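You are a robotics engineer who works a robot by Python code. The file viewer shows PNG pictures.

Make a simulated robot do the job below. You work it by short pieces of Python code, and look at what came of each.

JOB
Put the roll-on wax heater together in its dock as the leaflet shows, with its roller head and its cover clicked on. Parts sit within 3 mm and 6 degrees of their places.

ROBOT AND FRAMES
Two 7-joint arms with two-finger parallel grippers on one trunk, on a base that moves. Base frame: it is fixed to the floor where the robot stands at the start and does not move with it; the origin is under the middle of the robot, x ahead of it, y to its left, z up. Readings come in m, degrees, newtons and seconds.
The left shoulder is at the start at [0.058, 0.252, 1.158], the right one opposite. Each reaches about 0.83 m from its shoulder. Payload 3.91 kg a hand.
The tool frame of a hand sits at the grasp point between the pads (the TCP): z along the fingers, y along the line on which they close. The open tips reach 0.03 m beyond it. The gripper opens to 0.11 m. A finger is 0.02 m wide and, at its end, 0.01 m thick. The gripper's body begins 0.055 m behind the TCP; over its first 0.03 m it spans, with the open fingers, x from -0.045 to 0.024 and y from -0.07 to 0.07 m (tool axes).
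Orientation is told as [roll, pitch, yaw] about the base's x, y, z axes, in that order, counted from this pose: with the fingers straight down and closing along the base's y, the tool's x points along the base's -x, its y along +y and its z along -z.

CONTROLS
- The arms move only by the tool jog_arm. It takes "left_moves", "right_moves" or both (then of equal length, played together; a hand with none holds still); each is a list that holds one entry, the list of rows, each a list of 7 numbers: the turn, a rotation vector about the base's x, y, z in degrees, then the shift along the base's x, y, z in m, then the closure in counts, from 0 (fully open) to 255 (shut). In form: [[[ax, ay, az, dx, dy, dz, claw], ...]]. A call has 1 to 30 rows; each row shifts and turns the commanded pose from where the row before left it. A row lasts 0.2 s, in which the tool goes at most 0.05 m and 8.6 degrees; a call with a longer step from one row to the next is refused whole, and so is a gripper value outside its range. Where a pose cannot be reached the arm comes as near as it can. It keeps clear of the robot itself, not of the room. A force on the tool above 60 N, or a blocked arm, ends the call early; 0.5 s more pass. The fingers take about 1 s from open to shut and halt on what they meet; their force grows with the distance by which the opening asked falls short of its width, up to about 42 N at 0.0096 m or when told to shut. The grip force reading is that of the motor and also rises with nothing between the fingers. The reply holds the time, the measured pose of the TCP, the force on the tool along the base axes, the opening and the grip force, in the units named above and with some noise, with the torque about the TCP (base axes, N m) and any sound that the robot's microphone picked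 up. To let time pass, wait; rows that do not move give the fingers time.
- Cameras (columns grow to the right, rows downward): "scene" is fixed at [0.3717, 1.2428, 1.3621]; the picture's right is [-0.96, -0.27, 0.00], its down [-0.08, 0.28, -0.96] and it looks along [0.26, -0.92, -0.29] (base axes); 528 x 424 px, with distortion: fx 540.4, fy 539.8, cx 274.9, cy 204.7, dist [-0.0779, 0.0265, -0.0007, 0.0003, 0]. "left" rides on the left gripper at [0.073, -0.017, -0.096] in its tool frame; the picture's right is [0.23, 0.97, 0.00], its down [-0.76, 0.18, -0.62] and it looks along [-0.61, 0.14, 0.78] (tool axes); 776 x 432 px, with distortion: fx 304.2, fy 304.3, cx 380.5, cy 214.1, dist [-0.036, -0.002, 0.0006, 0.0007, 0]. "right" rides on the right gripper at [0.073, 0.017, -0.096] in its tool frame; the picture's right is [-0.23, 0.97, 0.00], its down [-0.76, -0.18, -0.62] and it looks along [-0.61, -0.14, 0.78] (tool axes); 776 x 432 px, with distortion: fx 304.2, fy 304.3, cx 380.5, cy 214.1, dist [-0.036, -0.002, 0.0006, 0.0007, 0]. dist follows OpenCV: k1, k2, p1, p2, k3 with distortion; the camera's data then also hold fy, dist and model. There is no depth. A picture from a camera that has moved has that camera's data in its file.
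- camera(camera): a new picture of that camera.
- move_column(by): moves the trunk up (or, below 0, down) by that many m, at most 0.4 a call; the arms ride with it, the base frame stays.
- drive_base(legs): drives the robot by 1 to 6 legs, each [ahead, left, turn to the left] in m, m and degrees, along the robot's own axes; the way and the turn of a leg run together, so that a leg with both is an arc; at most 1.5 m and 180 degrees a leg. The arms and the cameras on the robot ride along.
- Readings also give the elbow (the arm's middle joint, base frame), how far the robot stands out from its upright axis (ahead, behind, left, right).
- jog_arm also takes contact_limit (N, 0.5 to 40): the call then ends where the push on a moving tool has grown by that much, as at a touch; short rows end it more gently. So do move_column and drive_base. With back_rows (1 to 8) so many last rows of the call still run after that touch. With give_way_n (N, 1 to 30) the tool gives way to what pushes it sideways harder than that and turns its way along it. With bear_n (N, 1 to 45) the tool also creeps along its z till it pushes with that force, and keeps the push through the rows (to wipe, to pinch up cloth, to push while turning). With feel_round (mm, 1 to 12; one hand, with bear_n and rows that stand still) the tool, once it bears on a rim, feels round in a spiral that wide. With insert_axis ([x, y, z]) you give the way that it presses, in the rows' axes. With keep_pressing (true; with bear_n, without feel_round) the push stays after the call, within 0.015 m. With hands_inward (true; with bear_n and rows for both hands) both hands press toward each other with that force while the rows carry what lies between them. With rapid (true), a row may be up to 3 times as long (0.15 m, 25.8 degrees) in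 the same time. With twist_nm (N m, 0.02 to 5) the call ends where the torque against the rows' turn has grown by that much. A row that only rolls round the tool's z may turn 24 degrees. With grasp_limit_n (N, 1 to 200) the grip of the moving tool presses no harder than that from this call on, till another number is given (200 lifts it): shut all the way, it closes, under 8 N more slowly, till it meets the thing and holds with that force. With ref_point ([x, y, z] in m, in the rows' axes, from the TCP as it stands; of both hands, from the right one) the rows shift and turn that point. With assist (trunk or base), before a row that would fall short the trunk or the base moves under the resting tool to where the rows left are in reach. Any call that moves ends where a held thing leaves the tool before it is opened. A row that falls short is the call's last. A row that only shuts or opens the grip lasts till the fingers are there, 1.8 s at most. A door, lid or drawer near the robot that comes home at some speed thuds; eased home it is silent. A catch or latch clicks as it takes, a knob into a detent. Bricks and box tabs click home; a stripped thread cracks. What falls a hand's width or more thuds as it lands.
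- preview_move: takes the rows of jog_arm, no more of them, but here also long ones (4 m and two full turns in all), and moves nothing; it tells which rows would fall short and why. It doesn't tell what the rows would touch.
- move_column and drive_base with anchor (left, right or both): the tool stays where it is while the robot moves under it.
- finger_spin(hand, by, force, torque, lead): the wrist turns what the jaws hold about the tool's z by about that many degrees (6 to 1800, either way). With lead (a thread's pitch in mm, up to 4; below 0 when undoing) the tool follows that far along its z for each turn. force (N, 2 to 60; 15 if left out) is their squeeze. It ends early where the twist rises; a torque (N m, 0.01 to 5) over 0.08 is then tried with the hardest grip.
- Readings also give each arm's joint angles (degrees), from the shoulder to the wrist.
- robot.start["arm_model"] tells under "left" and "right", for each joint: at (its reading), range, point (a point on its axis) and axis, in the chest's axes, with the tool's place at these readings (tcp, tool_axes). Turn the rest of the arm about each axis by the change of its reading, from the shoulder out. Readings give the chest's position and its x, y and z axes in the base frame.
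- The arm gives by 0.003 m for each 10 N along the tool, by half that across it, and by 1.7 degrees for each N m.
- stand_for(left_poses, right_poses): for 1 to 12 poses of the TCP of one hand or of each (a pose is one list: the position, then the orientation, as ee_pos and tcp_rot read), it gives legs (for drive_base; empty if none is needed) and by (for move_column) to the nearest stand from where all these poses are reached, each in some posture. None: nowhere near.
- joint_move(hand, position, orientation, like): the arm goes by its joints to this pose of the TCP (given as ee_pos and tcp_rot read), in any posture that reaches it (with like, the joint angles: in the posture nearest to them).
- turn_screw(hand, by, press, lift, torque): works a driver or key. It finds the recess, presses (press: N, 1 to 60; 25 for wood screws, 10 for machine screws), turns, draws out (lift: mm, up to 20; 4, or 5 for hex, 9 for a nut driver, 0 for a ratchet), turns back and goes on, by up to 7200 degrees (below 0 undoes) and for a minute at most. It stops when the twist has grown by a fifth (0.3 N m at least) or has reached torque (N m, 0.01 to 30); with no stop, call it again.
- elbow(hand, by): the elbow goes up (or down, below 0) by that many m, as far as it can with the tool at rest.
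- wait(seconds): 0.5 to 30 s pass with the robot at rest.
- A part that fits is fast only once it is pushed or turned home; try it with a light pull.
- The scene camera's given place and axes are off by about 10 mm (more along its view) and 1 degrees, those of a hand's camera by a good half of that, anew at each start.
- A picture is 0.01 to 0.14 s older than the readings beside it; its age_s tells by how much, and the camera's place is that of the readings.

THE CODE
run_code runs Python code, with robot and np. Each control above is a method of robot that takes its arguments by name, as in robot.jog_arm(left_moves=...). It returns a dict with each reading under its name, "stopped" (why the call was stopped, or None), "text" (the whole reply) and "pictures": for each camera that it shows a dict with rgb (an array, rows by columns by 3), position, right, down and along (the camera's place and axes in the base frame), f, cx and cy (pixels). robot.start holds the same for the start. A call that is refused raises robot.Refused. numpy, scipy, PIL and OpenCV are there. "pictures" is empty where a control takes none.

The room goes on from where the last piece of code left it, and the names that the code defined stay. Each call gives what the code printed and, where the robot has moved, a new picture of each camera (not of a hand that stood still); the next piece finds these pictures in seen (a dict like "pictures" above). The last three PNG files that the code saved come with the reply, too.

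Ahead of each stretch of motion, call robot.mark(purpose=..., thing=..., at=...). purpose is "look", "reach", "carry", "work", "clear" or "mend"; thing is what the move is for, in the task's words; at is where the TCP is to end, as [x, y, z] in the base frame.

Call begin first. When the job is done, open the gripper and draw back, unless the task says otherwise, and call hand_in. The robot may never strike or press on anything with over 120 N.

Request:
begin()

```text
The code runs in /workdir/runs/start0.
time_s: 0.0
left_ee_pos: [0.4046, 0.155, 1.1376]
left_tcp_rot: [0.0, 0.0, 0.1]
left_wrist_force: [0.0, 0.9, -0.3]
left_moment: [0.0, 0.03, -0.02]
left_opening: 0.1101
left_grip_force: 0.0
left_joint angles: [131.2, 39.3, -78.5, 114.6, 111.4, -104.0, 79.4]
left_elbow: [0.3205, 0.4402, 1.2447]
right_ee_pos: [0.2662, -0.136, 1.1952]
right_tcp_rot: [0.0, 0.0, 0.0]
right_wrist_force: [-1.0, 1.0, -0.4]
right_moment: [0.01, -0.02, -0.04]
right_opening: 0.1097
right_grip_force: 0.1
right_joint angles: [126.1, 29.1, -50.9, 129.4, -50.7, 115.2, -67.0]
right_elbow: [0.3484, -0.397, 1.2377]
trunk travel left (down, up): [-0.42, 0.094]
robot x, y, heading: [0.0019, -0.0005, -0.2]
stands out: [0.449, 0.282, 0.508, 0.469]
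chest position: [0.0402, -0.0009, 1.1663]
chest axes: [[0.9089, 0.0, -0.4171], [0.0, 1.0, 0.0], [0.4171, 0.0, 0.9089]]
at 0 s; pictures: scene, right, left
```

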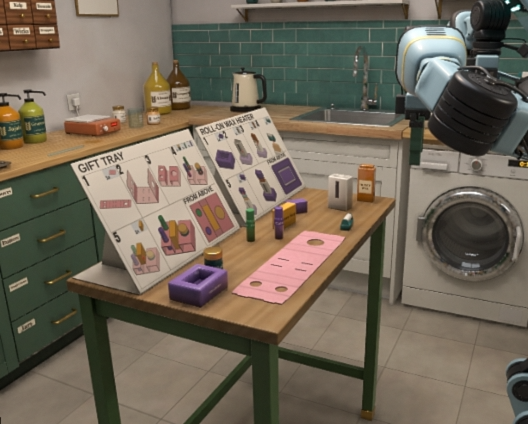

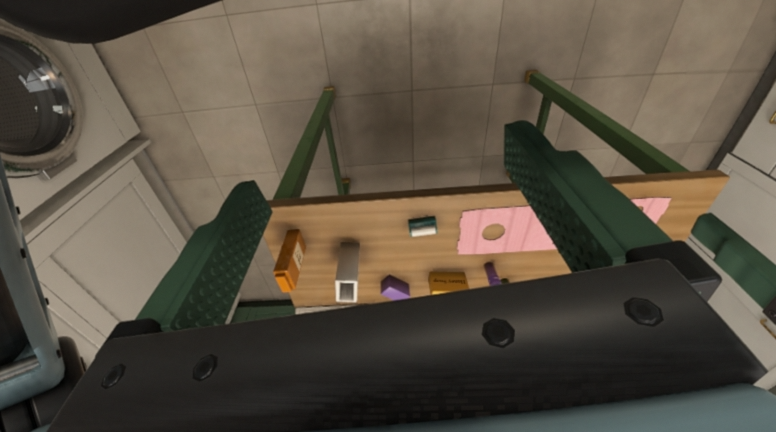

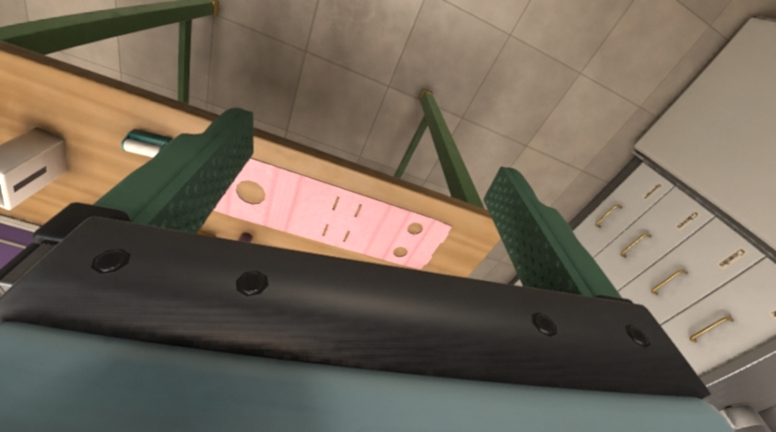

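```python
from PIL import Image
import cv2
s=robot.start
print(s.keys())
print(s['text'])
for k,p in s['pictures'].items():
    print(k,{a:b for a,b in p.items() if a!='rgb'})
print(s['arm_model'])
im=s['pictures']['scene']['rgb']
Image.fromarray(im[90:320,150:400]).resize((1250,1150),Image.LANCZOS).save('a.png')
Image.fromarray(im[100:230,185:315]).resize((1300,1300),Image.LANCZOS).save('b.png')
```

```text
dict_keys(['stopped', 'text', 'time_s', 'left_ee_pos', 'left_tcp_rot', 'left_wrist_force', 'left_moment', 'left_opening', 'left_grip_force', 'left_joint angles', 'left_elbow', 'right_ee_pos', 'right_tcp_rot', 'right_wrist_force', 'right_moment', 'right_opening', 'right_grip_force', 'right_joint angles', 'right_elbow', 'trunk travel left (down, up)', 'robot x, y, heading', 'stands out', 'chest position', 'chest axes', 'pictures', 'arm_model'])
time_s: 0.0
left_ee_pos: [0.4046, 0.155, 1.1376]
left_tcp_rot: [0.0, 0.0, 0.1]
left_wrist_force: [0.0, 0.9, -0.3]
left_moment: [0.0, 0.03, -0.02]
left_opening: 0.1101
left_grip_force: 0.0
left_joint angles: [131.2, 39.3, -78.5, 114.6, 111.4, -104.0, 79.4]
left_elbow: [0.3205, 0.4402, 1.2447]
right_ee_pos: [0.2662, -0.136, 1.1952]
right_tcp_rot: [0.0, 0.0, 0.0]
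right_wrist_force: [-1.0, 1.0, -0.4]
right_moment: [0.01, -0.02, -0.04]
right_opening: 0.1097
right_grip_force: 0.1
right_joint angles: [126.1, 29.1, -50.9, 129.4, -50.7, 115.2, -67.0]
right_elbow: [0.3484, -0.397, 1.2377]
trunk travel left (down, up): [-0.42, 0.094]
robot x, y, heading: [0.0019, -0.0005, -0.2]
stands out: [0.449, 0.282, 0.508, 0.469]
chest position: [0.0402, -0.0009, 1.1663]
chest axes: [[0.9089, 0.0, -0.4171], [0.0, 1.0, 0.0], [0.4171, 0.0, 0.9089]]
scene {'position': array([0.3717, 1.2428, 1.3621]), 'right': array([-0.9615, -0.2749,  0.    ]), 'down': array([-0.0802,  0.2804, -0.9565]), 'along': array([ 0.263 , -0.9197, -0.2916]), 'f': 540.4, 'cx': 274.9, 'cy': 204.7, 'fy': 539.8, 'dist': array([-0.0779,  0.0265, -0.0007,  0.0003,  0.    ]), 'model': 'radial', 'age_s': 0.025}
right {'position': array([ 0.1924, -0.1204,  1.2921]), 'right': array([0.2261, 0.9741, 0.0012]), 'down': array([ 0.7616, -0.1775,  0.6232]), 'along': array([ 0.6074, -0.1399, -0.782 ]), 'f': 304.2, 'cx': 380.5, 'cy': 214.1, 'fy': 304.3, 'dist': array([-0.036 , -0.002 ,  0.0006,  0.0007,  0.    ]), 'model': 'radial', 'age_s': 0.021}
left {'position': array([0.3334, 0.1376, 1.234 ]), 'right': array([-2.284e-01,  9.735e-01, -6.000e-04]), 'down': array([0.7618, 0.1791, 0.6226]), 'along': array([ 0.6062,  0.1417, -0.7825]), 'f': 304.2, 'cx': 380.5, 'cy': 214.1, 'fy': 304.3, 'dist': array([-0.036 , -0.002 ,  0.0006,  0.0007,  0.    ]), 'model': 'radial', 'age_s': 0.024}
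{'left': {'at': [131.17, 39.29, -78.46, 114.6, 111.38, -104.03, 79.38], 'range': [[-66.0, 170.0], [-23.0, 147.0], [-147.0, 147.0], [2.0, 144.0], [-164.0, 164.0], [-115.0, 115.0], [-172.0, 172.0]], 'point': [[0.02, 0.182, 0.0], [0.02, 0.252, 0.0], [0.0782, 0.3152, 0.0509], [0.224, 0.44, 0.1863], [0.2502, 0.3541, 0.2363], [0.2632, 0.155, 0.2982], [0.2861, 0.155, 0.2482]], 'axis': [[0.0, -1.0, 0.0], [-0.6582, 0.0, 0.7528], [-0.5826, -0.6333, -0.5094], [0.7403, -0.1548, -0.6542], [-0.0624, 0.9531, -0.2962], [-0.8932, -0.1857, -0.4095], [-0.4168, 0.0007, 0.909]], 'slides': [False, False, False, False, False, False, False], 'tcp': [0.3424, 0.1549, 0.1255], 'tool_axes': [[-0.909, -0.0014, -0.4168], [-0.001, 1.0, -0.0012], [0.4168, -0.0007, -0.909]]}, 'right': {'at': [126.13, 29.13, -50.92, 129.41, -50.65, 115.16, -66.99], 'range': [[-66.0, 170.0], [-23.0, 147.0], [-147.0, 147.0], [2.0, 144.0], [-164.0, 164.0], [-115.0, 115.0], [-172.0, 172.0]], 'point': [[0.02, -0.182, 0.0], [0.02, -0.252, 0.0], [0.0904, -0.3006, 0.0514], [0.2528, -0.3937, 0.1934], [0.2188, -0.3101, 0.2427], [0.1145, -0.1362, 0.2925], [0.1375, -0.1361, 0.2426]], 'axis': [[0.0, -1.0, 0.0], [0.5896, 0.0, -0.8077], [0.7055, -0.4868, 0.5151], [-0.7055, -0.5507, 0.446], [-0.4994, 0.8329, 0.2385], [-0.8362, -0.3912, -0.3844], [0.4176, 0.0001, -0.9086]], 'slides': [False, False, False, False, False, False, False], 'tcp': [0.1938, -0.1361, 0.1199], 'tool_axes': [[-0.9086, -0.0003, -0.4176], [-0.0003, 1.0, 0.0], [0.4176, 0.0001, -0.9086]]}}
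at 0 s; pictures: a.png, b.png
```

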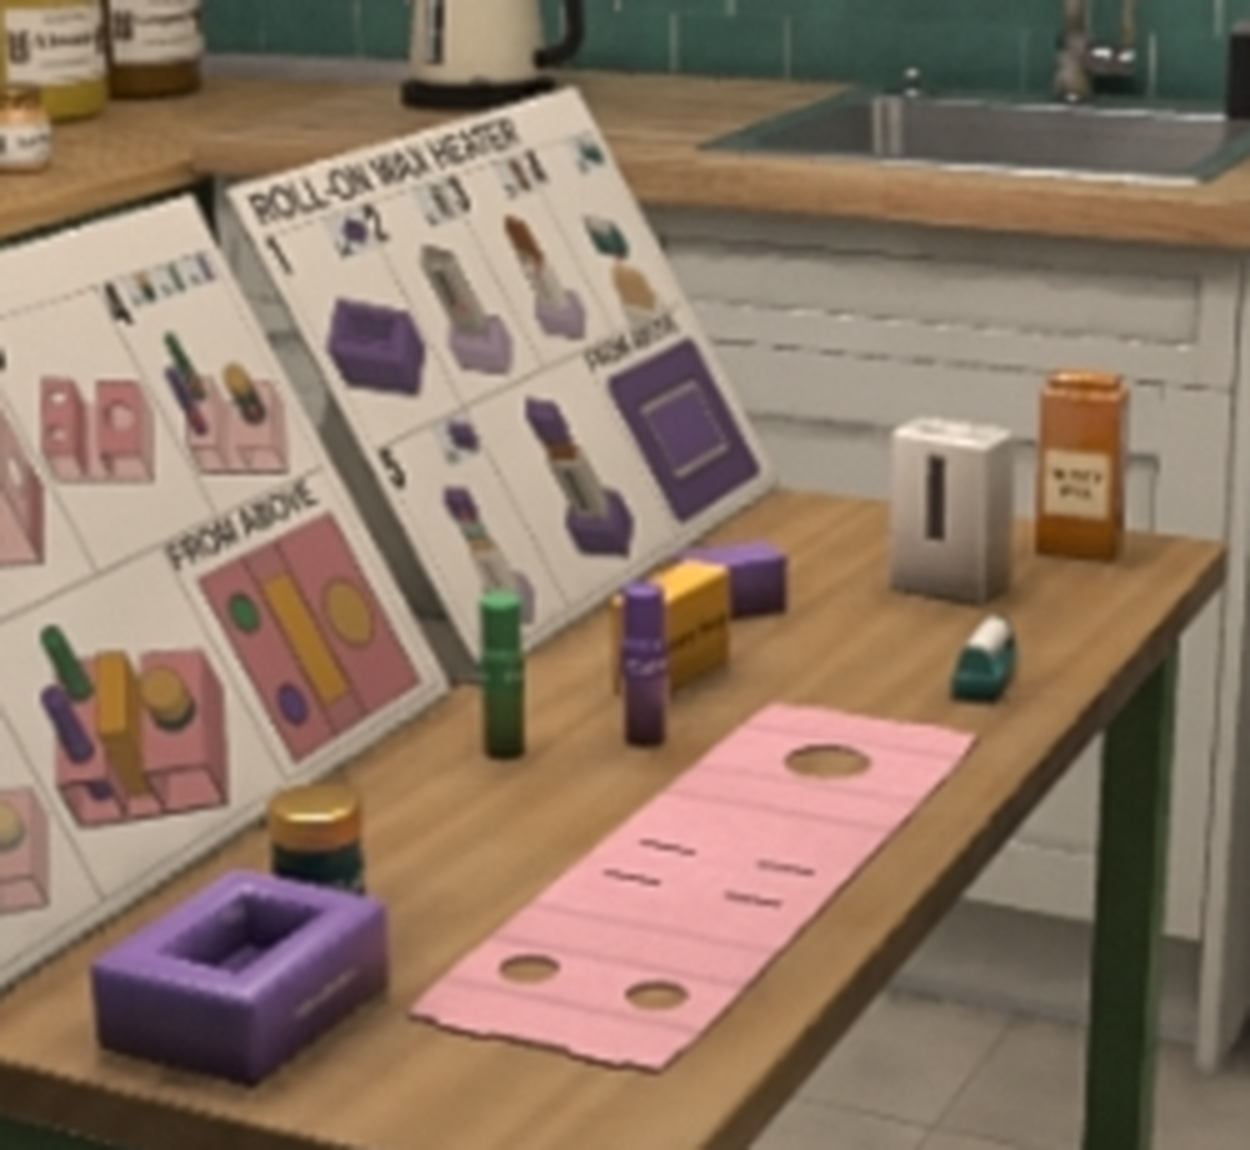

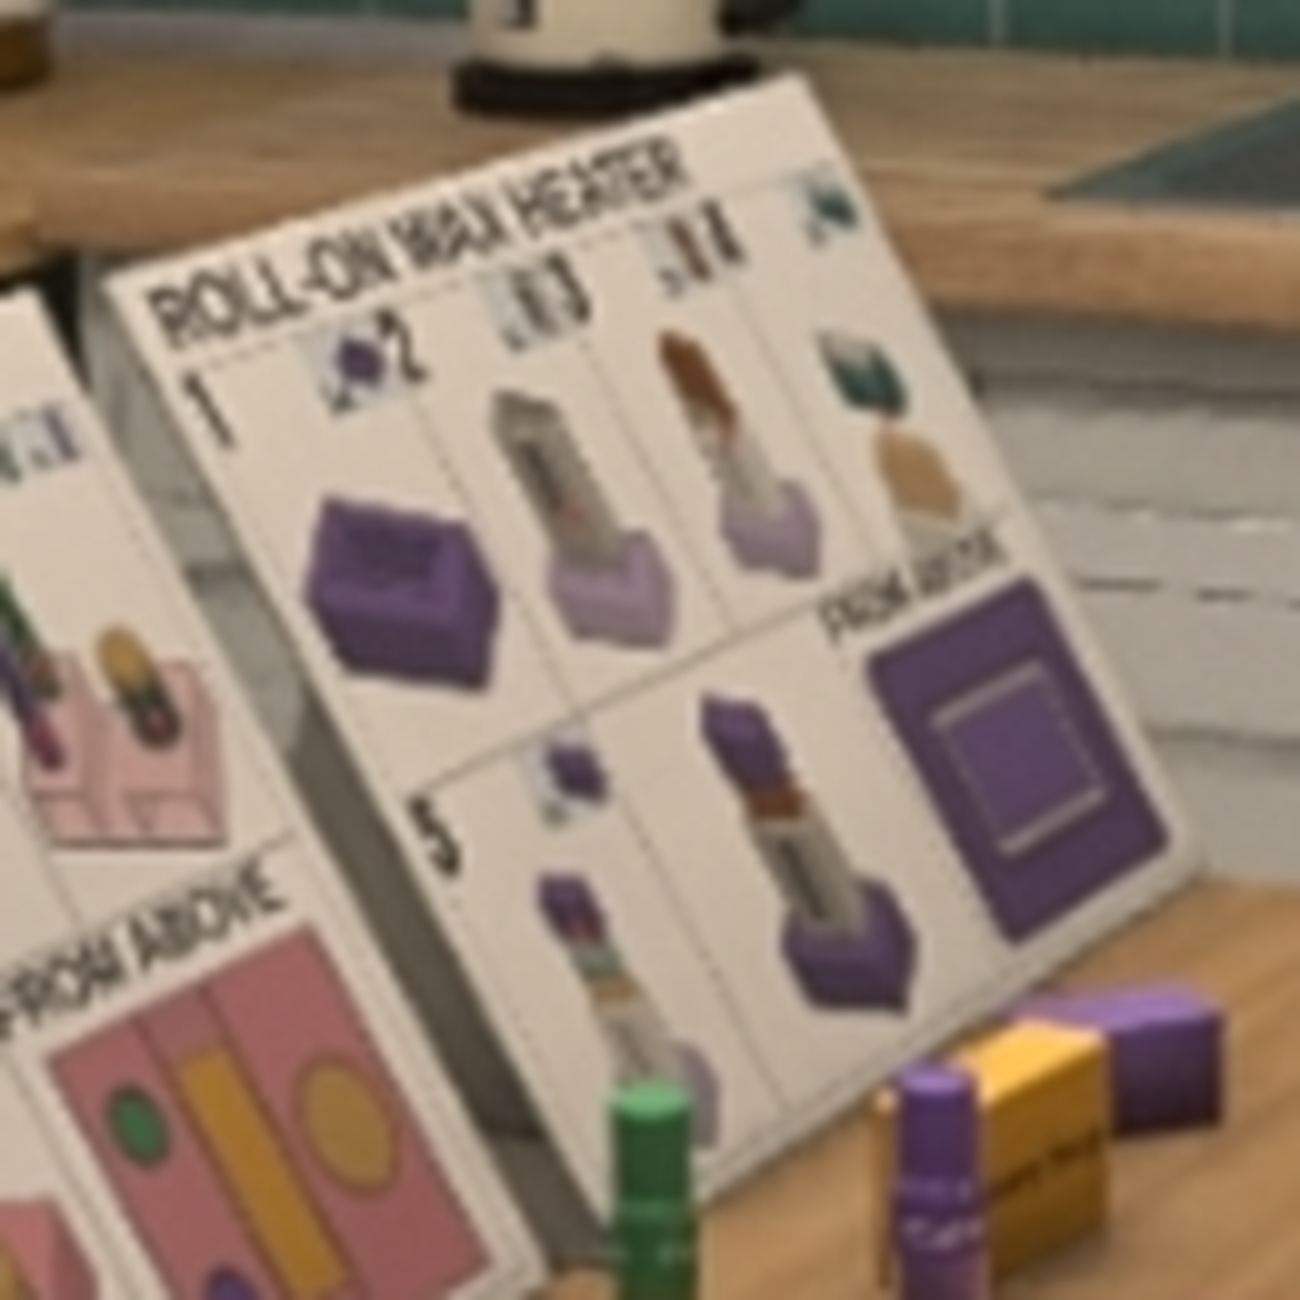

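```python
from scipy.spatial.transform import Rotation as Rot
from scipy.optimize import least_squares
np.set_printoptions(precision=4,suppress=True,linewidth=160)
def Kd(p): return np.array([[p['f'],0,p['cx']],[0,p['fy'],p['cy']],[0,0,1.]]),np.array(p['dist'],float)
def Rc(p):
    R=np.array([p['right'],p['down'],p['along']],float)
    u,_,vt=np.linalg.svd(R); return u@vt
def ray(p,uv):
    K,d=Kd(p)
    n=cv2.undistortPointsIter(np.array([[uv]],float),K,d,None,None,(3,50,1e-9))[0,0]
    r=Rc(p).T@np.array([n[0],n[1],1.]); return r/np.linalg.norm(r)
def onz(p,uv,z):
    r=ray(p,uv); o=np.array(p['position']); return o+r*(z-o[2])/r[2]
def proj(p,X):
    K,d=Kd(p); X=np.atleast_2d(X).astype(float)
    Xc=(X-np.array(p['position']))@Rc(p).T
    return cv2.projectPoints(Xc,np.zeros(3),np.zeros(3),K,d)[0].reshape(-1,2)
def tri(*obs):
    A=np.zeros((3,3));b=np.zeros(3)
    for p,uv in obs:
        r=ray(p,uv);M=np.eye(3)-np.outer(r,r);A+=M;b+=M@np.array(p['position'])
    X=np.linalg.solve(A,b)
    return X,[np.round(proj(p,X)[0]-uv,1).tolist() for p,uv in obs]
from PIL import ImageDraw
def crop(p,box,sc,fn,grid=10,pts=None,lines=None,gain=1.0):
    x0,y0,x1,y1=box
    rgb=p['rgb'] if isinstance(p,dict) else p
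    a=np.clip(rgb[y0:y1,x0:x1].astype(float)*gain,0,255).astype(np.uint8)
    I=Image.fromarray(a).resize(((x1-x0)*sc,(y1-y0)*sc),Image.BICUBIC)
    D=ImageDraw.Draw(I)
    T=lambda u,v:((u-x0+.5)*sc-.5,(v-y0+.5)*sc-.5)
    if grid:
        for x in range(-(-x0//grid)*grid,x1,grid):
            X,_=T(x,0);D.line([X,0,X,8],fill=(255,255,0));D.text((X+2,8),str(x),fill=(255,255,0))
        for y in range(-(-y0//grid)*grid,y1,grid):
            _,Y=T(0,y);D.line([0,Y,8,Y],fill=(255,255,0));D.text((10,Y-5),str(y),fill=(255,255,0))
    if pts is not None:
        for u,v in pts:
            X,Y=T(u,v);D.ellipse([X-2,Y-2,X+2,Y+2],outline=(255,0,0))
    if lines is not None:
        for a,b in lines:
            D.line([*T(*a),*T(*b)],fill=(0,255,0))
    I.save(fn)
S0=s['pictures']
crop(S0['right'],(260,170,540,320),5,'a.png')
crop(S0['left'],(0,80,280,260),5,'b.png')
crop(S0['scene'],(250,150,400,260),9,'c.png')
```

```text
at 0 s; pictures: a.png, b.png, c.png
```

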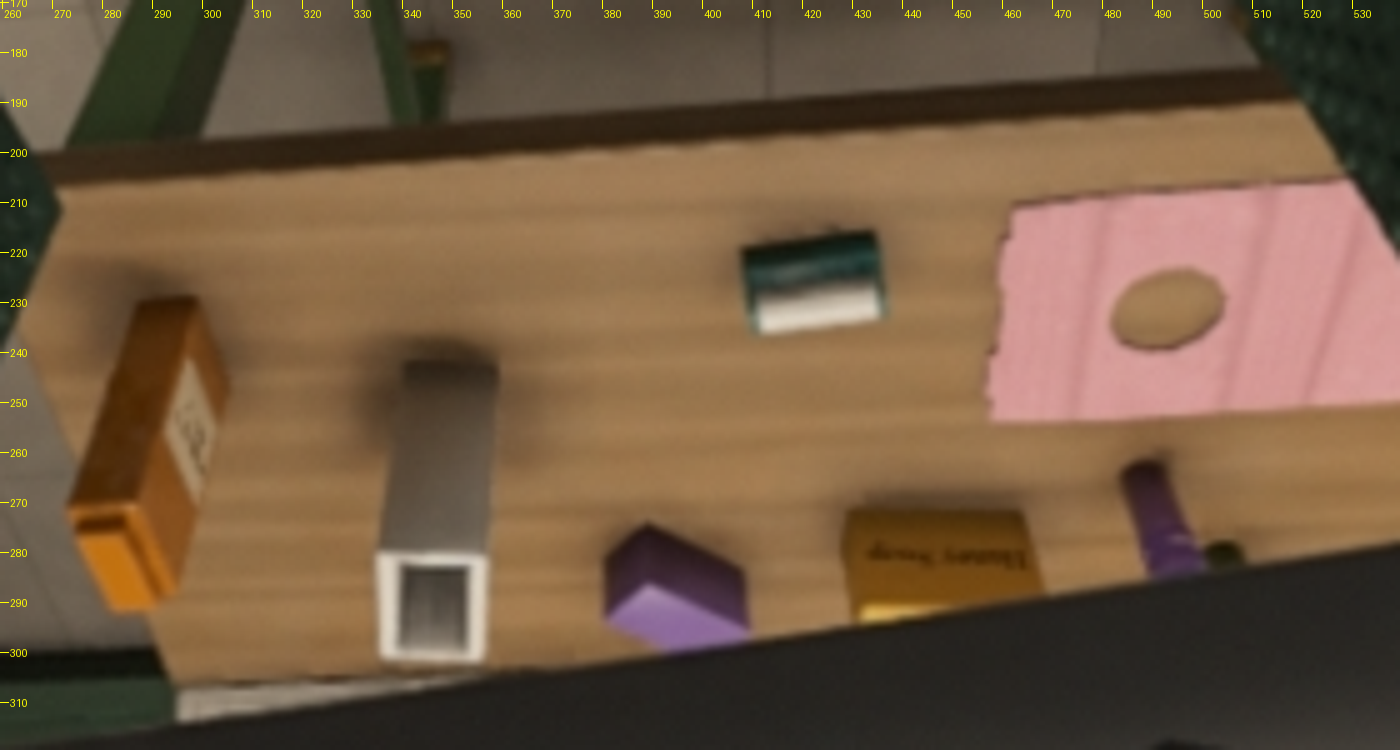

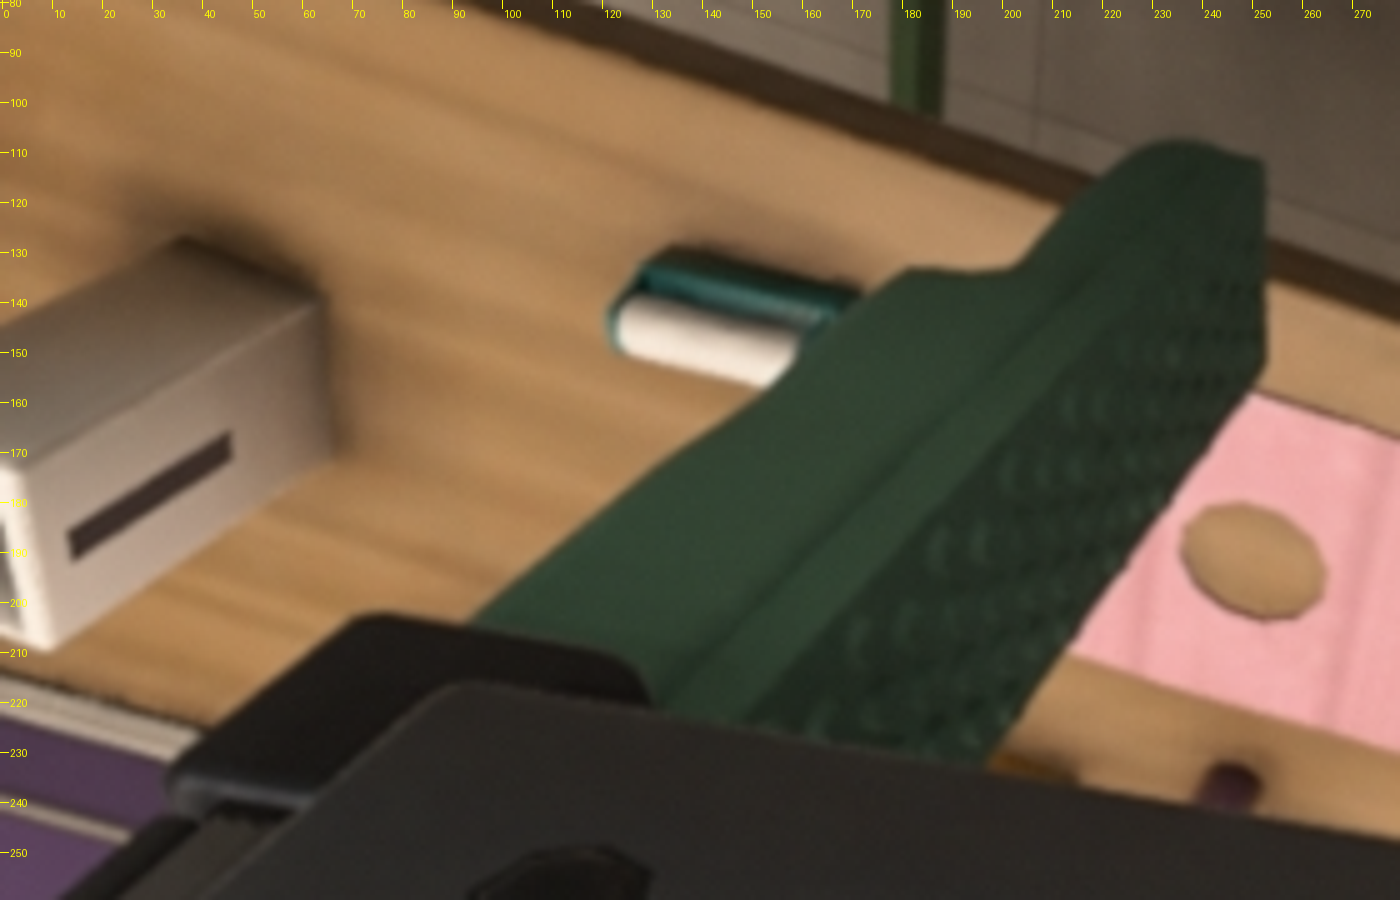

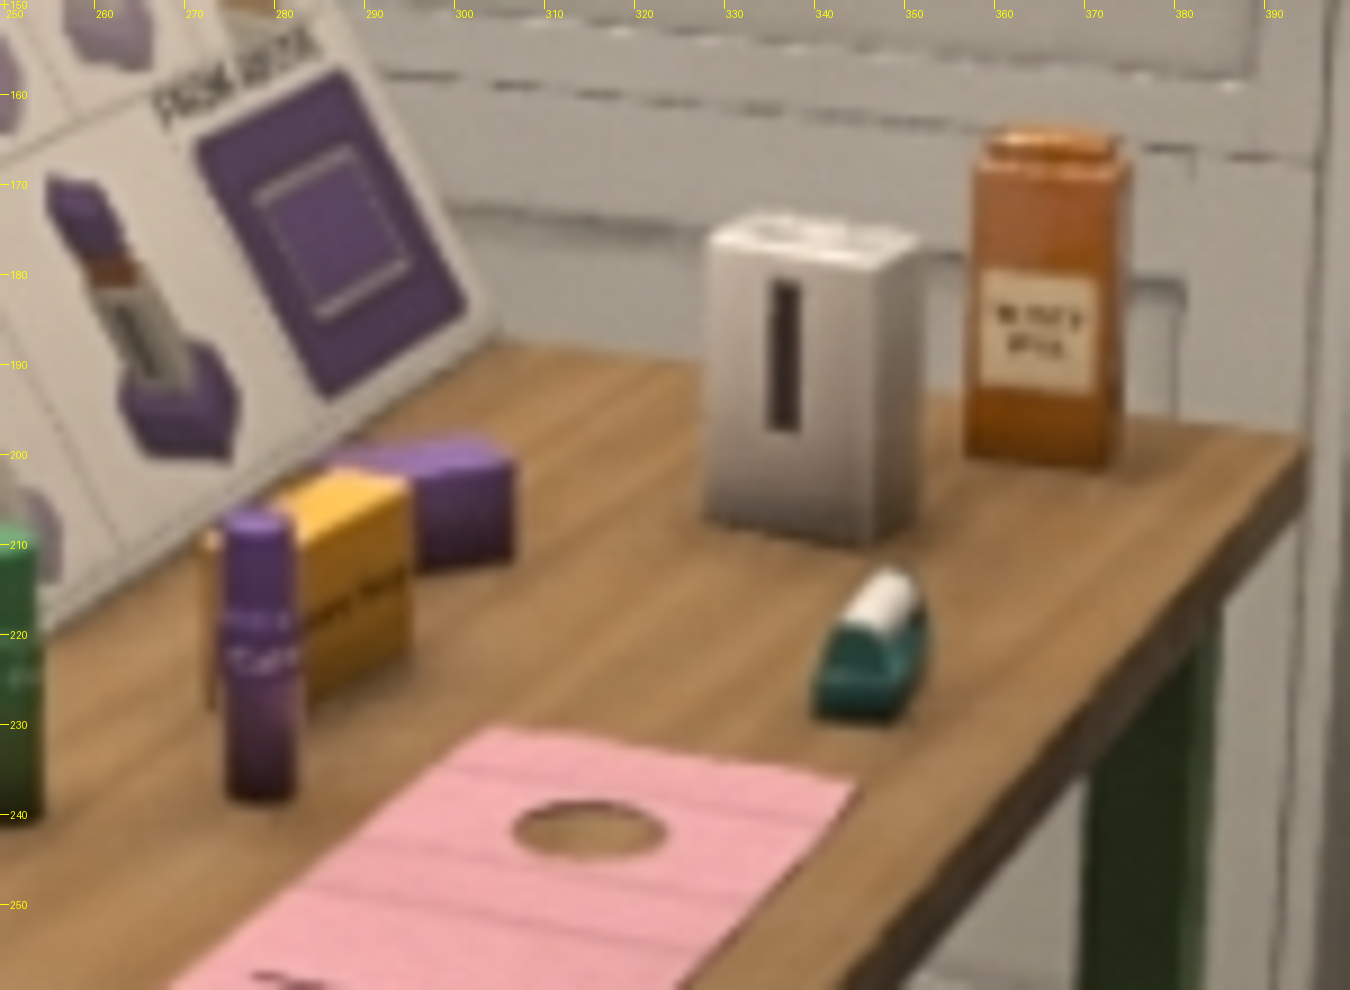

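```python
sc,rc,lc=S0['scene'],S0['right'],S0['left']
print('hole',tri((sc,(315,241.8)),(rc,(493,231.3)),(lc,(250.3,191.6))))
print('hole RL',tri((rc,(493,231.3)),(lc,(250.3,191.6))))
print('heater top near-left',tri((sc,(346,179)),(rc,(357,280)),(lc,(3,172))))
print('heater top far-left',tri((sc,(328,176)),(rc,(356.4,302)),(lc,(10,209))))
print('heater bottom near-left',tri((sc,(346,210)),(rc,(359,242)),(lc,(64,139))))
print('heater bottom near-right',tri((sc,(351.5,206.5)),(rc,(340,241.5)),(lc,(36,127))))
print('heater top near-right',tri((sc,(351.5,176)),(rc,(334.8,279.7))))
print('cart top',tri((sc,(366.5,164.5)),(rc,(282,283))))
print('cart bot near-left',tri((sc,(372.5,201.3)),(rc,(298.5,229))))
print('roller',tri((sc,(347,215.5)),(rc,(423,232))))
print('cover',tri((sc,(307,201)),(rc,(389.5,286.5))))
crop(S0['scene'],(150,230,270,320),10,'a.png')
crop(S0['left'],(220,130,520,300),5,'b.png')
crop(S0['right'],(600,150,776,260),7,'c.png')
```

```text
hole (array([0.6173, 0.0041, 0.8723]), [[1.8, 3.5], [2.9, 4.0], [-4.4, -0.2]])
hole RL (array([0.6289, 0.0043, 0.8521]), [[-0.1, 1.3], [0.7, -1.5]])
heater top near-left (array([ 0.5824, -0.2445,  0.9688]), [[1.3, 5.5], [3.7, 4.5], [-15.3, 2.2]])
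heater top far-left (array([ 0.6385, -0.2618,  0.9701]), [[1.0, 5.2], [3.3, 3.9], [-13.7, 2.6]])
heater bottom near-left (array([ 0.5804, -0.2437,  0.88  ]), [[0.7, 4.2], [4.1, 4.1], [-12.5, -2.2]])
heater bottom near-right (array([ 0.5696, -0.2773,  0.8809]), [[0.6, 4.4], [4.3, 3.9], [-14.3, -2.2]])
heater top near-right (array([ 0.5699, -0.2848,  0.9755]), [[2.2, 3.1], [0.1, 6.9]])
cart top (array([ 0.536 , -0.3585,  0.9959]), [[2.2, 3.1], [-0.2, 7.3]])
cart bot near-left (array([ 0.5126, -0.3437,  0.8908]), [[1.6, 1.6], [0.2, 3.9]])
roller (array([ 0.5572, -0.1289,  0.9075]), [[2.2, 2.4], [0.3, 5.1]])
cover (array([ 0.6869, -0.2157,  0.9108]), [[1.9, 2.8], [0.2, 5.0]])
at 0 s; pictures: a.png, b.png, c.png
```

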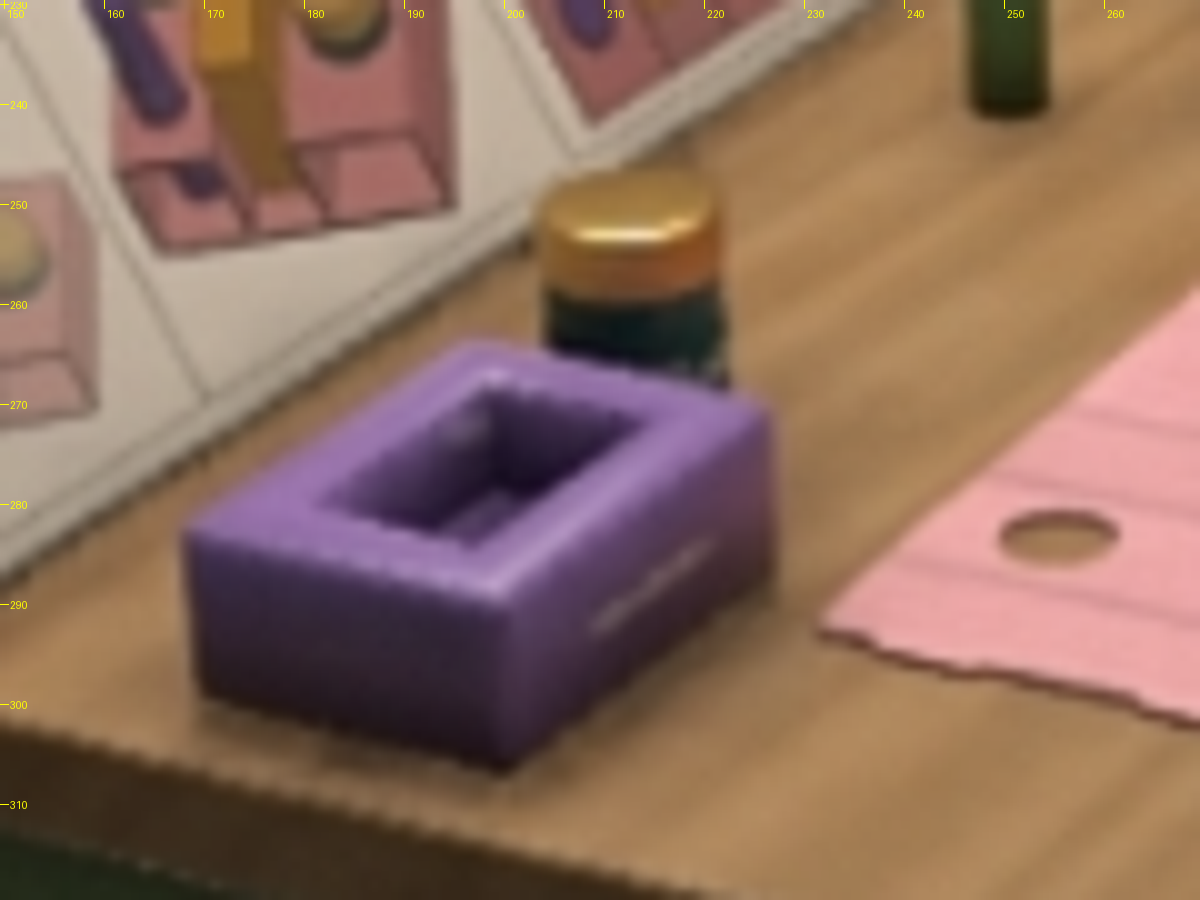

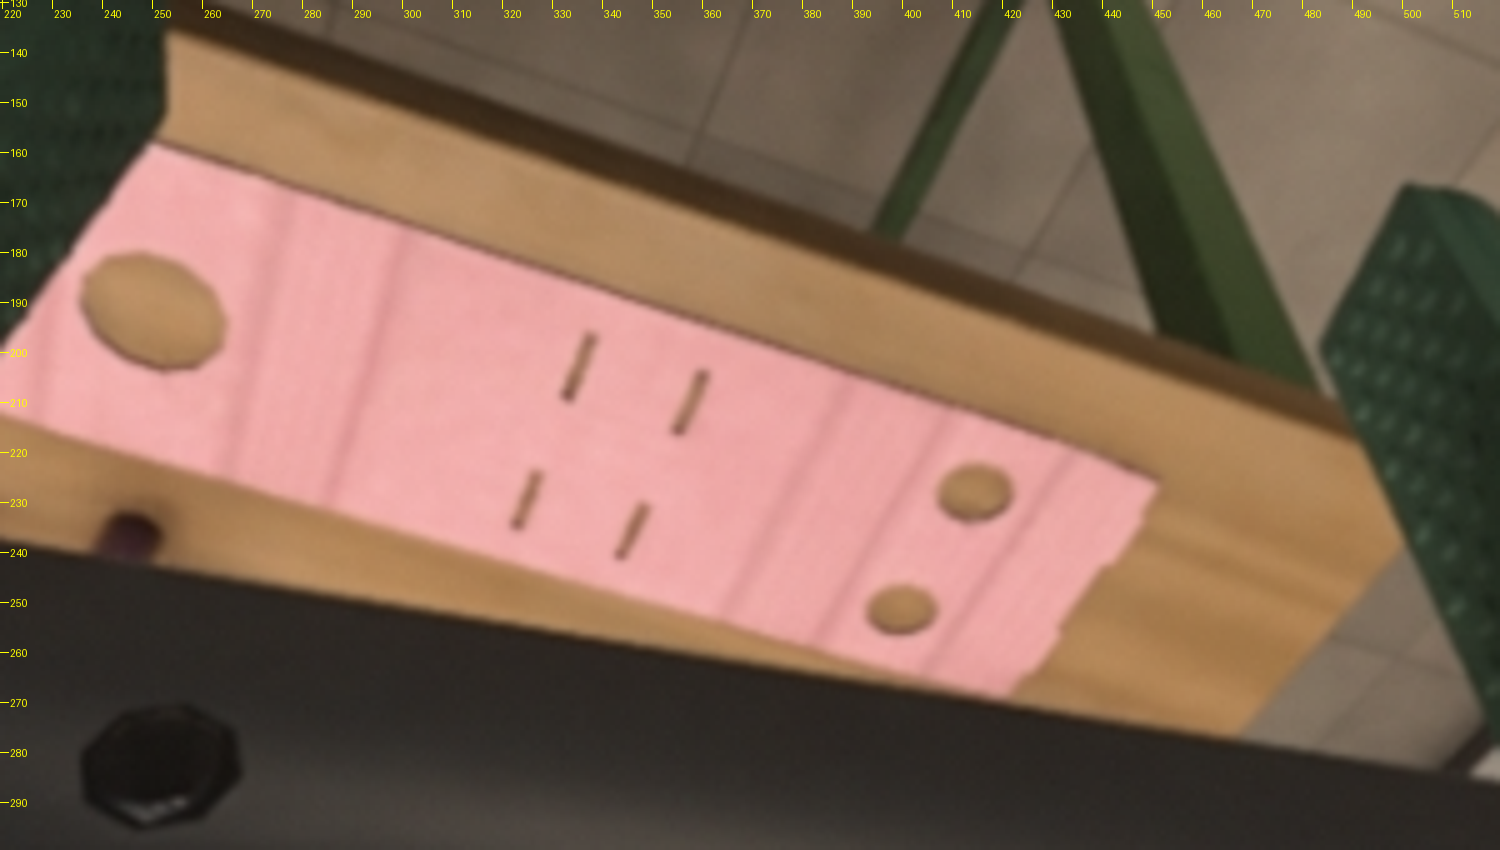

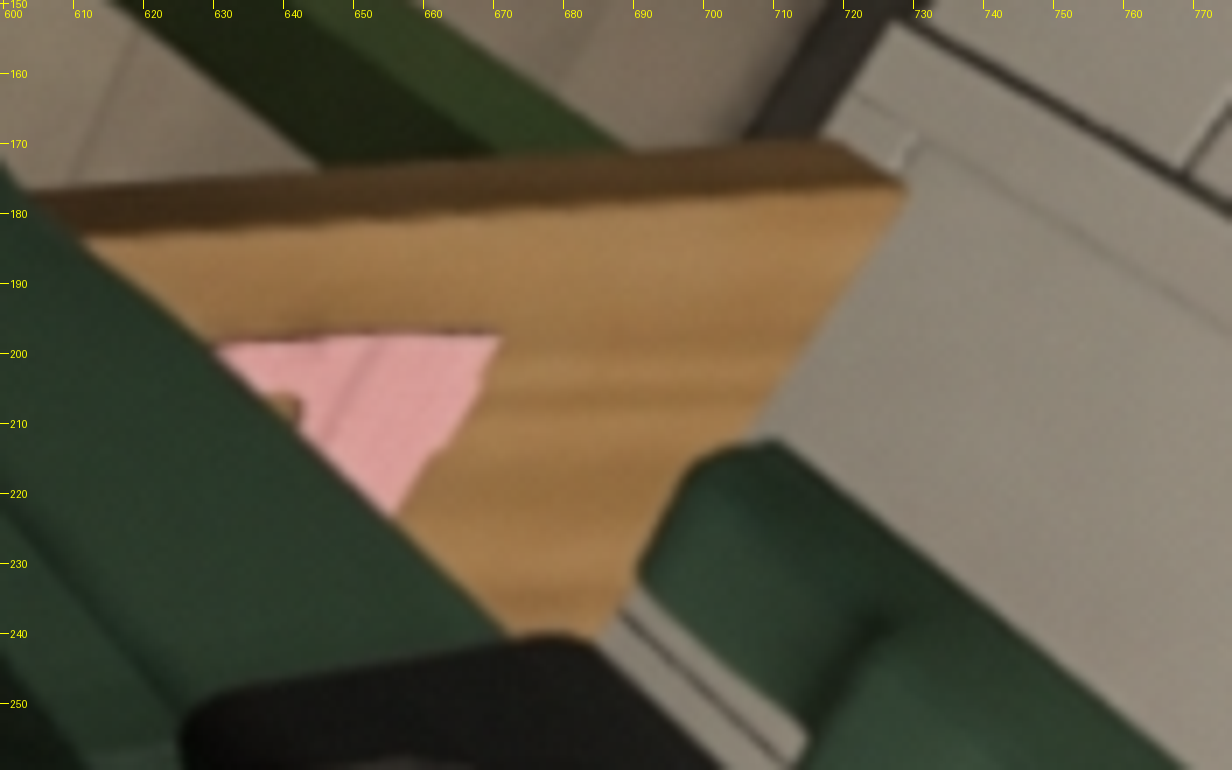

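```python
def shot(cam,n=1):
    ps=[robot.camera(camera=cam)['pictures'][cam] for _ in range(n)]
    p=dict(ps[-1])
    if n>1:
        p['rgb']=np.clip(np.mean([q['rgb'] for q in ps],0)+.5,0,255).astype(np.uint8)
        for k in('position','right','down','along'): p[k]=np.mean([q[k] for q in ps],0)
    return p
def adj(p,c):
    # c: rotvec(deg) and shift (mm) in camera axes
    q=dict(p);R=Rc(p)
    R2=Rot.from_rotvec(np.radians(c[:3])).as_matrix().T@R
    q['right'],q['down'],q['along']=R2
    q['position']=np.array(p['position'])+R.T@np.array(c[3:6])/1000
    return q
SC0=shot('scene',8)
obs={
'hole':dict(s=(315,241.8),r=(493,231.3),l=(250.3,191.6),t=1),
'h2':dict(s=(255.6,283.3),l=(400,251.5),t=1),
'h3':dict(s=(281,288.4),l=(414.6,228),t=1),
'pnl':dict(s=(282,303.3),l=(451.6,226.4),r=(671.2,197.5),t=1),
'pnr':dict(s=(345,236.5),r=(462.4,210),t=1),
'pfr':dict(s=(304.3,230.2),r=(458,254),t=1),
'tnl':dict(s=(279,335.5),r=(729,176),t=1),
'htnl':dict(s=(346,179),r=(357,280),l=(3,172)),
'htfl':dict(s=(328,176),r=(356.4,302),l=(10,209)),
'hbnl':dict(s=(346,210),r=(359,242),l=(64,139),t=1),
'hbnr':dict(s=(351.5,206.5),r=(340,241.5),l=(36,127),t=1),
'hbfl':dict(s=(327.7,207.5),l=(66,171),t=1),
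'win':dict(s=(336.6,197.6),l=(46,168.5)),
'win2':dict(s=(336.8,180.6),l=(13.5,189)),
'cbnl':dict(s=(372.5,201.3),r=(298.5,229),t=1),
'ctop':dict(s=(366.5,164.5),r=(282,283)),
'roll':dict(s=(347,215.5),r=(423,232)),
'cov':dict(s=(307,201),r=(389.5,286.5)),
}
names=list(obs);cams={'s':sc,'r':rc,'l':lc}
X0=[tri(*[(cams[k],v) for k,v in obs[n].items() if k!='t'])[0] for n in names]
def res(x):
    C={k:adj(cams[k],x[6*i:6*i+6]) for i,k in enumerate('srl')};zt=x[18];r=[]
    for j,n in enumerate(names):
        X=x[19+3*j:22+3*j]
        for k,v in obs[n].items():
            if k=='t': r.append((X[2]-zt)/0.0007)
            else: r+=list((proj(C[k],X)[0]-v)/0.7)
    r+=list(x[:3]/0.7)+list(x[3:6]/np.array([7,7,14]))+list(x[6:9]/0.45)+list(x[9:12]/4)+list(x[12:15]/0.45)+list(x[15:18]/4)
    return np.array(r)
f=least_squares(res,np.r_[np.zeros(18),0.87,np.ravel(X0)],x_scale='jac')
print(f.cost,f.x[:19]);cov=np.linalg.inv(f.jac.T@f.jac);print(np.sqrt(np.diag(cov))[:22])
for j,n in enumerate(names):print(n,f.x[19+3*j:22+3*j])
zt=f.x[18];CAL={'scene':f.x[:6],'right':f.x[6:12],'left':f.x[12:18]}
sa=adj(SC0,CAL['scene'])
for uv in[(169.5,299),(200,307),(227.5,289),(279,335.5),(67,281),(394.5,198),(304,187)]:print(uv,onz(sa,uv,zt))
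for uv in[(168,282.5),(200,289.5),(227,270),(197.5,263.5),(181,279.5),(196,284.5),(215,271.5),(199,267.5)]:print(uv,onz(sa,uv,zt+0.034))
# rectify leaflet
src=np.float32([[195.2,127.3],[265,107],[305.5,186.5],[245,225.5]]);dst=np.float32([[0,0],[1200,0],[1200,900],[0,900]])
Image.fromarray(cv2.warpPerspective(SC0['rgb'],cv2.getPerspectiveTransform(src,dst),(1200,900),flags=cv2.INTER_LANCZOS4)).save('a.png')
```

```text
20.968428146619 [-1.2666 -0.4686  0.4703  0.0787  2.2158  8.3552  0.2346  0.2676  0.5849 -2.6408  0.7255  2.7906  0.436   0.1531  0.1231  3.8277  0.9339 -2.6133  0.8454]
[ 0.2236  0.2644  0.4201  5.9617  5.928  12.2959  0.3404  0.3048  0.2187  3.6211  3.398   3.211   0.3513  0.3258  0.2496  3.367   3.309   3.158   0.0052
  0.005   0.0038  0.0052]
hole [0.6326 0.0051 0.8454]
h2 [0.7047 0.2655 0.8457]
h3 [0.646  0.2749 0.8456]
pnl [0.6275 0.3359 0.846 ]
pnr [ 0.5656 -0.0499  0.8453]
pfr [ 0.6788 -0.0671  0.8455]
tnl [0.6044 0.4382 0.8441]
htnl [ 0.5981 -0.2588  0.9399]
htfl [ 0.6571 -0.2765  0.9417]
hbnl [ 0.5984 -0.2584  0.8453]
hbnr [ 0.5874 -0.2944  0.8452]
hbfl [ 0.6564 -0.2761  0.8453]
win [ 0.6293 -0.2674  0.8803]
win2 [ 0.6296 -0.2678  0.9316]
cbnl [ 0.534  -0.3625  0.8455]
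ctop [ 0.5573 -0.3788  0.9564]
roll [ 0.5747 -0.129   0.8745]
cov [ 0.7074 -0.2209  0.8779]
(169.5, 299) [0.8495 0.3747 0.8454]
(200, 307) [0.7774 0.3882 0.8454]
(227.5, 289) [0.7532 0.3027 0.8454]
(279, 335.5) [0.6022 0.4455 0.8454]
(67, 281) [1.1015 0.3624 0.8454]
(394.5, 198) [ 0.4697 -0.4149  0.8454]
(304, 187) [ 0.773  -0.4639  0.8454]
(168, 282.5) [0.8522 0.3701 0.8794]
(200, 289.5) [0.7785 0.3808 0.8794]
(227, 270) [0.76   0.2843 0.8794]
(197.5, 263.5) [0.8328 0.2704 0.8794]
(181, 279.5) [0.8331 0.3507 0.8794]
(196, 284.5) [0.7948 0.3631 0.8794]
(215, 271.5) [0.7813 0.2976 0.8794]
(199, 267.5) [0.8214 0.2883 0.8794]
at 0 s; pictures: a.png
```

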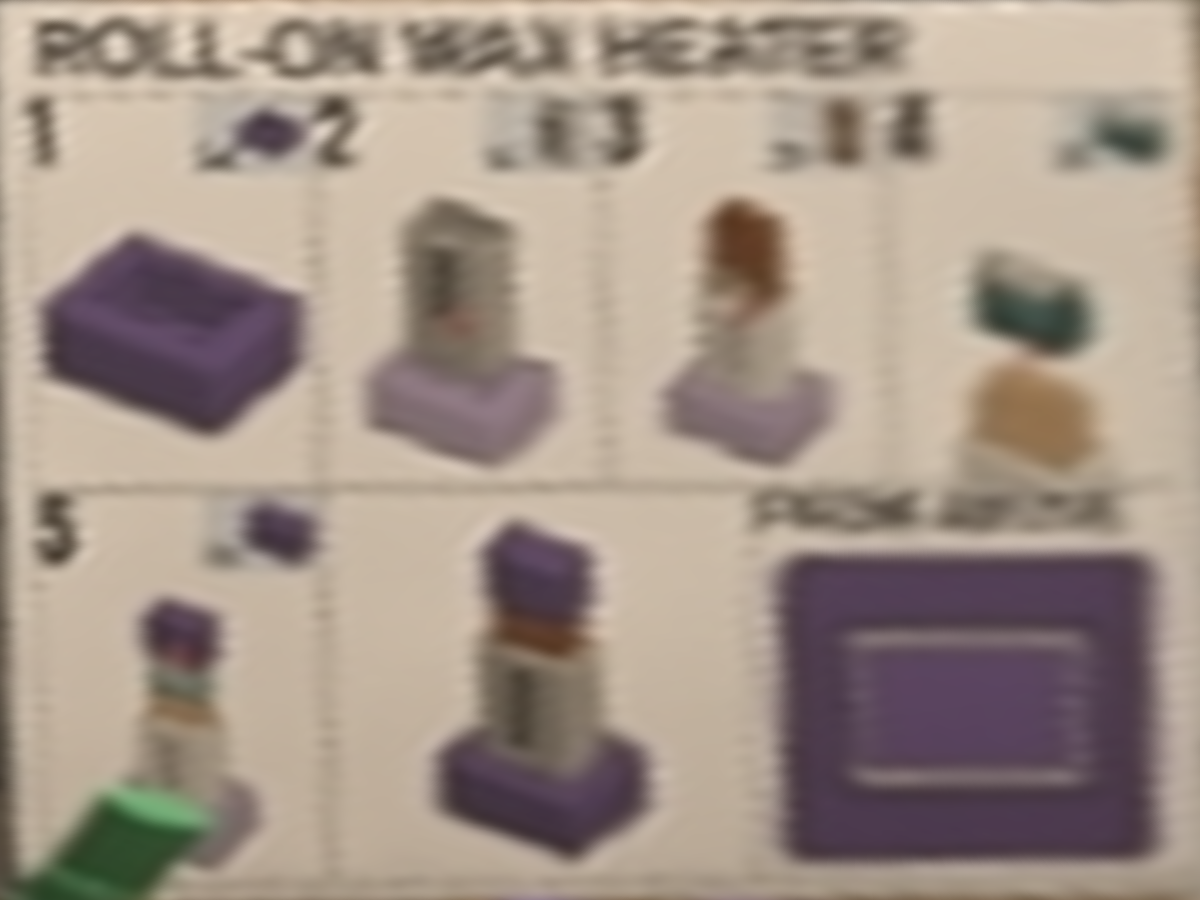

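```python
ra=adj(rc,CAL['right']);la=adj(lc,CAL['left'])
for uv in[(381,294),(389.5,286.5),(409.5,296)]:print('cover',onz(ra,uv,0.878))
for uv in[(408,219.5),(434.5,216)]:print('roller',onz(ra,uv,zt))
for uv in[(287,229),(298.5,229),(305.5,247)]:print('cart',onz(ra,uv,zt))
P=[[0.622,-0.2855,0.945,0,0,-107],[0.622,-0.2855,1.06,0,0,-107],[0.557,-0.379,0.97,0,0,-110],[0.557,-0.379,1.1,0,0,-110],[0.575,-0.129,0.88,0,0,-10],[0.72,-0.21,0.885,0,0,-45],[0.807,0.326,0.95,0,0,-12],[0.807,0.326,1.1,0,0,-12]]
for k in('left_poses','right_poses'):
    r=robot.stand_for(**{k:P});print(k,r['text'])
```

```text
cover [ 0.729  -0.2446  0.878 ]
cover [ 0.7083 -0.2211  0.878 ]
cover [ 0.7514 -0.1854  0.878 ]
roller [ 0.5625 -0.1523  0.8454]
roller [ 0.5661 -0.1023  0.8454]
cart [ 0.5297 -0.3844  0.8454]
cart [ 0.5351 -0.3627  0.8454]
cart [ 0.5838 -0.368   0.8454]
left_poses legs: [[0.225, -0.15, 0.0], [0.0, 0.0, -30.0]]
by: 0.0
right_poses legs: [[0.3, 0.3, 0.0], [0.0, 0.0, 15.0]]
by: 0.0
at 0 s; pictures: scene
```

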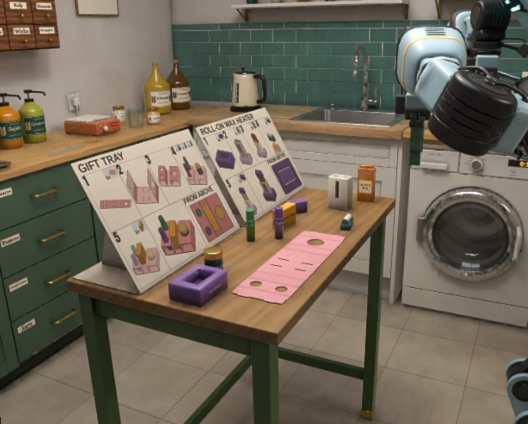

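```python
R0=np.diag([-1.,1,-1])
def Rof(rpy): return Rot.from_euler('xyz',rpy,degrees=True).as_matrix()@R0
def rpyof(R): return Rot.from_matrix(R@R0).as_euler('xyz',degrees=True)
def Rz(a): return Rot.from_euler('z',a,degrees=True).as_matrix()
def rowsof(p0,r0,poses,claw):
    rows=[];p=np.array(p0,float);R=Rof(r0)
    for q in poses:
        R2=Rof(q[3:6]);rv=Rot.from_matrix(R2@R.T).as_rotvec(degrees=True)
        rows.append([*map(float,rv),*map(float,np.array(q[:3])-p),claw]);p=np.array(q[:3],float);R=R2
    return rows
seq=[[0.60,-0.25,1.08,0,0,-90],[0.622,-0.2855,0.945,0,0,-107],[0.622,-0.2855,1.08,0,0,-107],[0.807,0.326,1.06,0,0,-12],[0.807,0.326,0.95,0,0,-12],[0.8,0.3,1.06,0,0,-12],[0.557,-0.379,1.06,0,0,-100],[0.557,-0.379,0.965,0,0,-100],[0.557,-0.379,1.1,0,0,-100],[0.807,0.326,1.1,0,0,-12],[0.575,-0.129,1.0,0,0,-4],[0.575,-0.129,0.88,0,0,-4],[0.807,0.326,1.05,0,0,-12],[0.74,-0.21,1.0,0,0,-50],[0.74,-0.21,0.885,0,0,-50]]
def tobase(q,b):
    p=Rz(-b[2])@(np.array(q[:3])-[b[0],b[1],0]);return [*p,q[3],q[4],q[5]-b[2]]
for b in[(0.225,-0.15,-30),(0.2,-0.13,-20),(0.2,-0.12,-10),(0.22,-0.12,-15)]:
    rows=rowsof(s['left_ee_pos'],s['left_tcp_rot'],[tobase(q,b) for q in seq],0)
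    for a,e in((0,9),):
        try:
            r=robot.preview_move(left_moves=[rows[a:e]]);print(b,r['text'])
        except robot.Refused as ex: print(b,ex)
for uv in[(503,385),(508,415),(520,360)]:
    r=ray(sa,uv);print([ (sa['position']+r*(y-sa['position'][1])/r[1]).round(3) for y in (0.25,0.1,0)])
```

```text
(0.225, -0.15, -30) every row is in reach
(0.2, -0.13, -20) every row is in reach
(0.2, -0.12, -10) left hand would fall short: row 7, 8, 9 (row 7: the arm would meet the robot's body; short by 0.032 m and 4.0 degrees; no clear posture reaches the last pose from here; it does with the base -0.071 m ahead and -0.071 to the left; it does with the tool turned by [-11.0, -11.0, 0.0] degrees about the base axes; with assist the robot looks for a place from which the rows are in reach)
(0.22, -0.12, -15) left hand would fall short: row 9 (row 9: the arm would meet the robot's body; short by 0.033 m and 0.0 degrees; the last pose is in reach with the trunk moved by 0.05 m; with assist the robot looks for a place from which the rows are in reach)
[array([0.191, 0.25 , 0.676]), array([0.164, 0.1  , 0.573]), array([0.145, 0.   , 0.504])]
[array([0.172, 0.25 , 0.606]), array([0.142, 0.1  , 0.491]), array([0.121, 0.   , 0.415])]
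[array([0.168, 0.25 , 0.739]), array([0.137, 0.1  , 0.645]), array([0.116, 0.   , 0.583])]
at 0 s; pictures: scene
```

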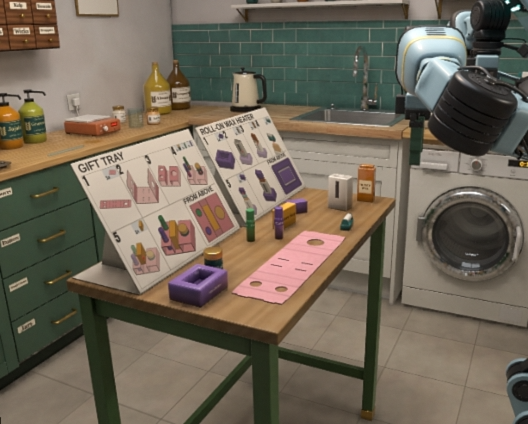

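```python
b=(0.18,-0.16,-30)
rows=rowsof(s['left_ee_pos'],s['left_tcp_rot'],[tobase(q,b) for q in seq],0)
print(robot.preview_move(left_moves=[rows[:9]])['text'])
robot.mark(purpose='reach',thing='heater',at=[0.608,-0.228,1.138])
r=robot.drive_base(legs=[[0.218,-0.109,-30]])
print(r['text'])
L1=shot('left',6);R1=shot('right',4)
```

```text
every row is in reach
time_s: 2.2
left_ee_pos: [0.6079, -0.2276, 1.1371]
left_tcp_rot: [-0.1, 0.0, -29.7]
left_wrist_force: [0.0, 0.2, 0.1]
left_moment: [0.05, 0.04, -0.01]
left_opening: 0.1101
left_grip_force: 0.0
left_joint angles: [131.2, 39.3, -78.5, 114.6, 111.4, -104.0, 79.4]
left_elbow: [0.6793, 0.0612, 1.2456]
right_ee_pos: [0.3454, -0.4122, 1.1949]
right_tcp_rot: [0.0, 0.1, -29.7]
right_wrist_force: [-0.6, -0.1, 0.3]
right_moment: [-0.01, 0.02, 0.01]
right_opening: 0.1097
right_grip_force: 0.1
right_joint angles: [126.1, 29.1, -50.9, 129.4, -50.7, 115.2, -67.0]
right_elbow: [0.2877, -0.6742, 1.2337]
trunk travel left (down, up): [-0.42, 0.094]
robot x, y, heading: [0.1814, -0.162, -29.7]
stands out: [0.449, 0.282, 0.508, 0.47]
chest position: [0.2159, -0.1816, 1.166]
chest axes: [[0.7891, -0.4503, -0.4177], [0.4958, 0.8685, 0.0004], [0.3626, -0.2074, 0.9086]]
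at 2 s; pictures: scene, right, left
```

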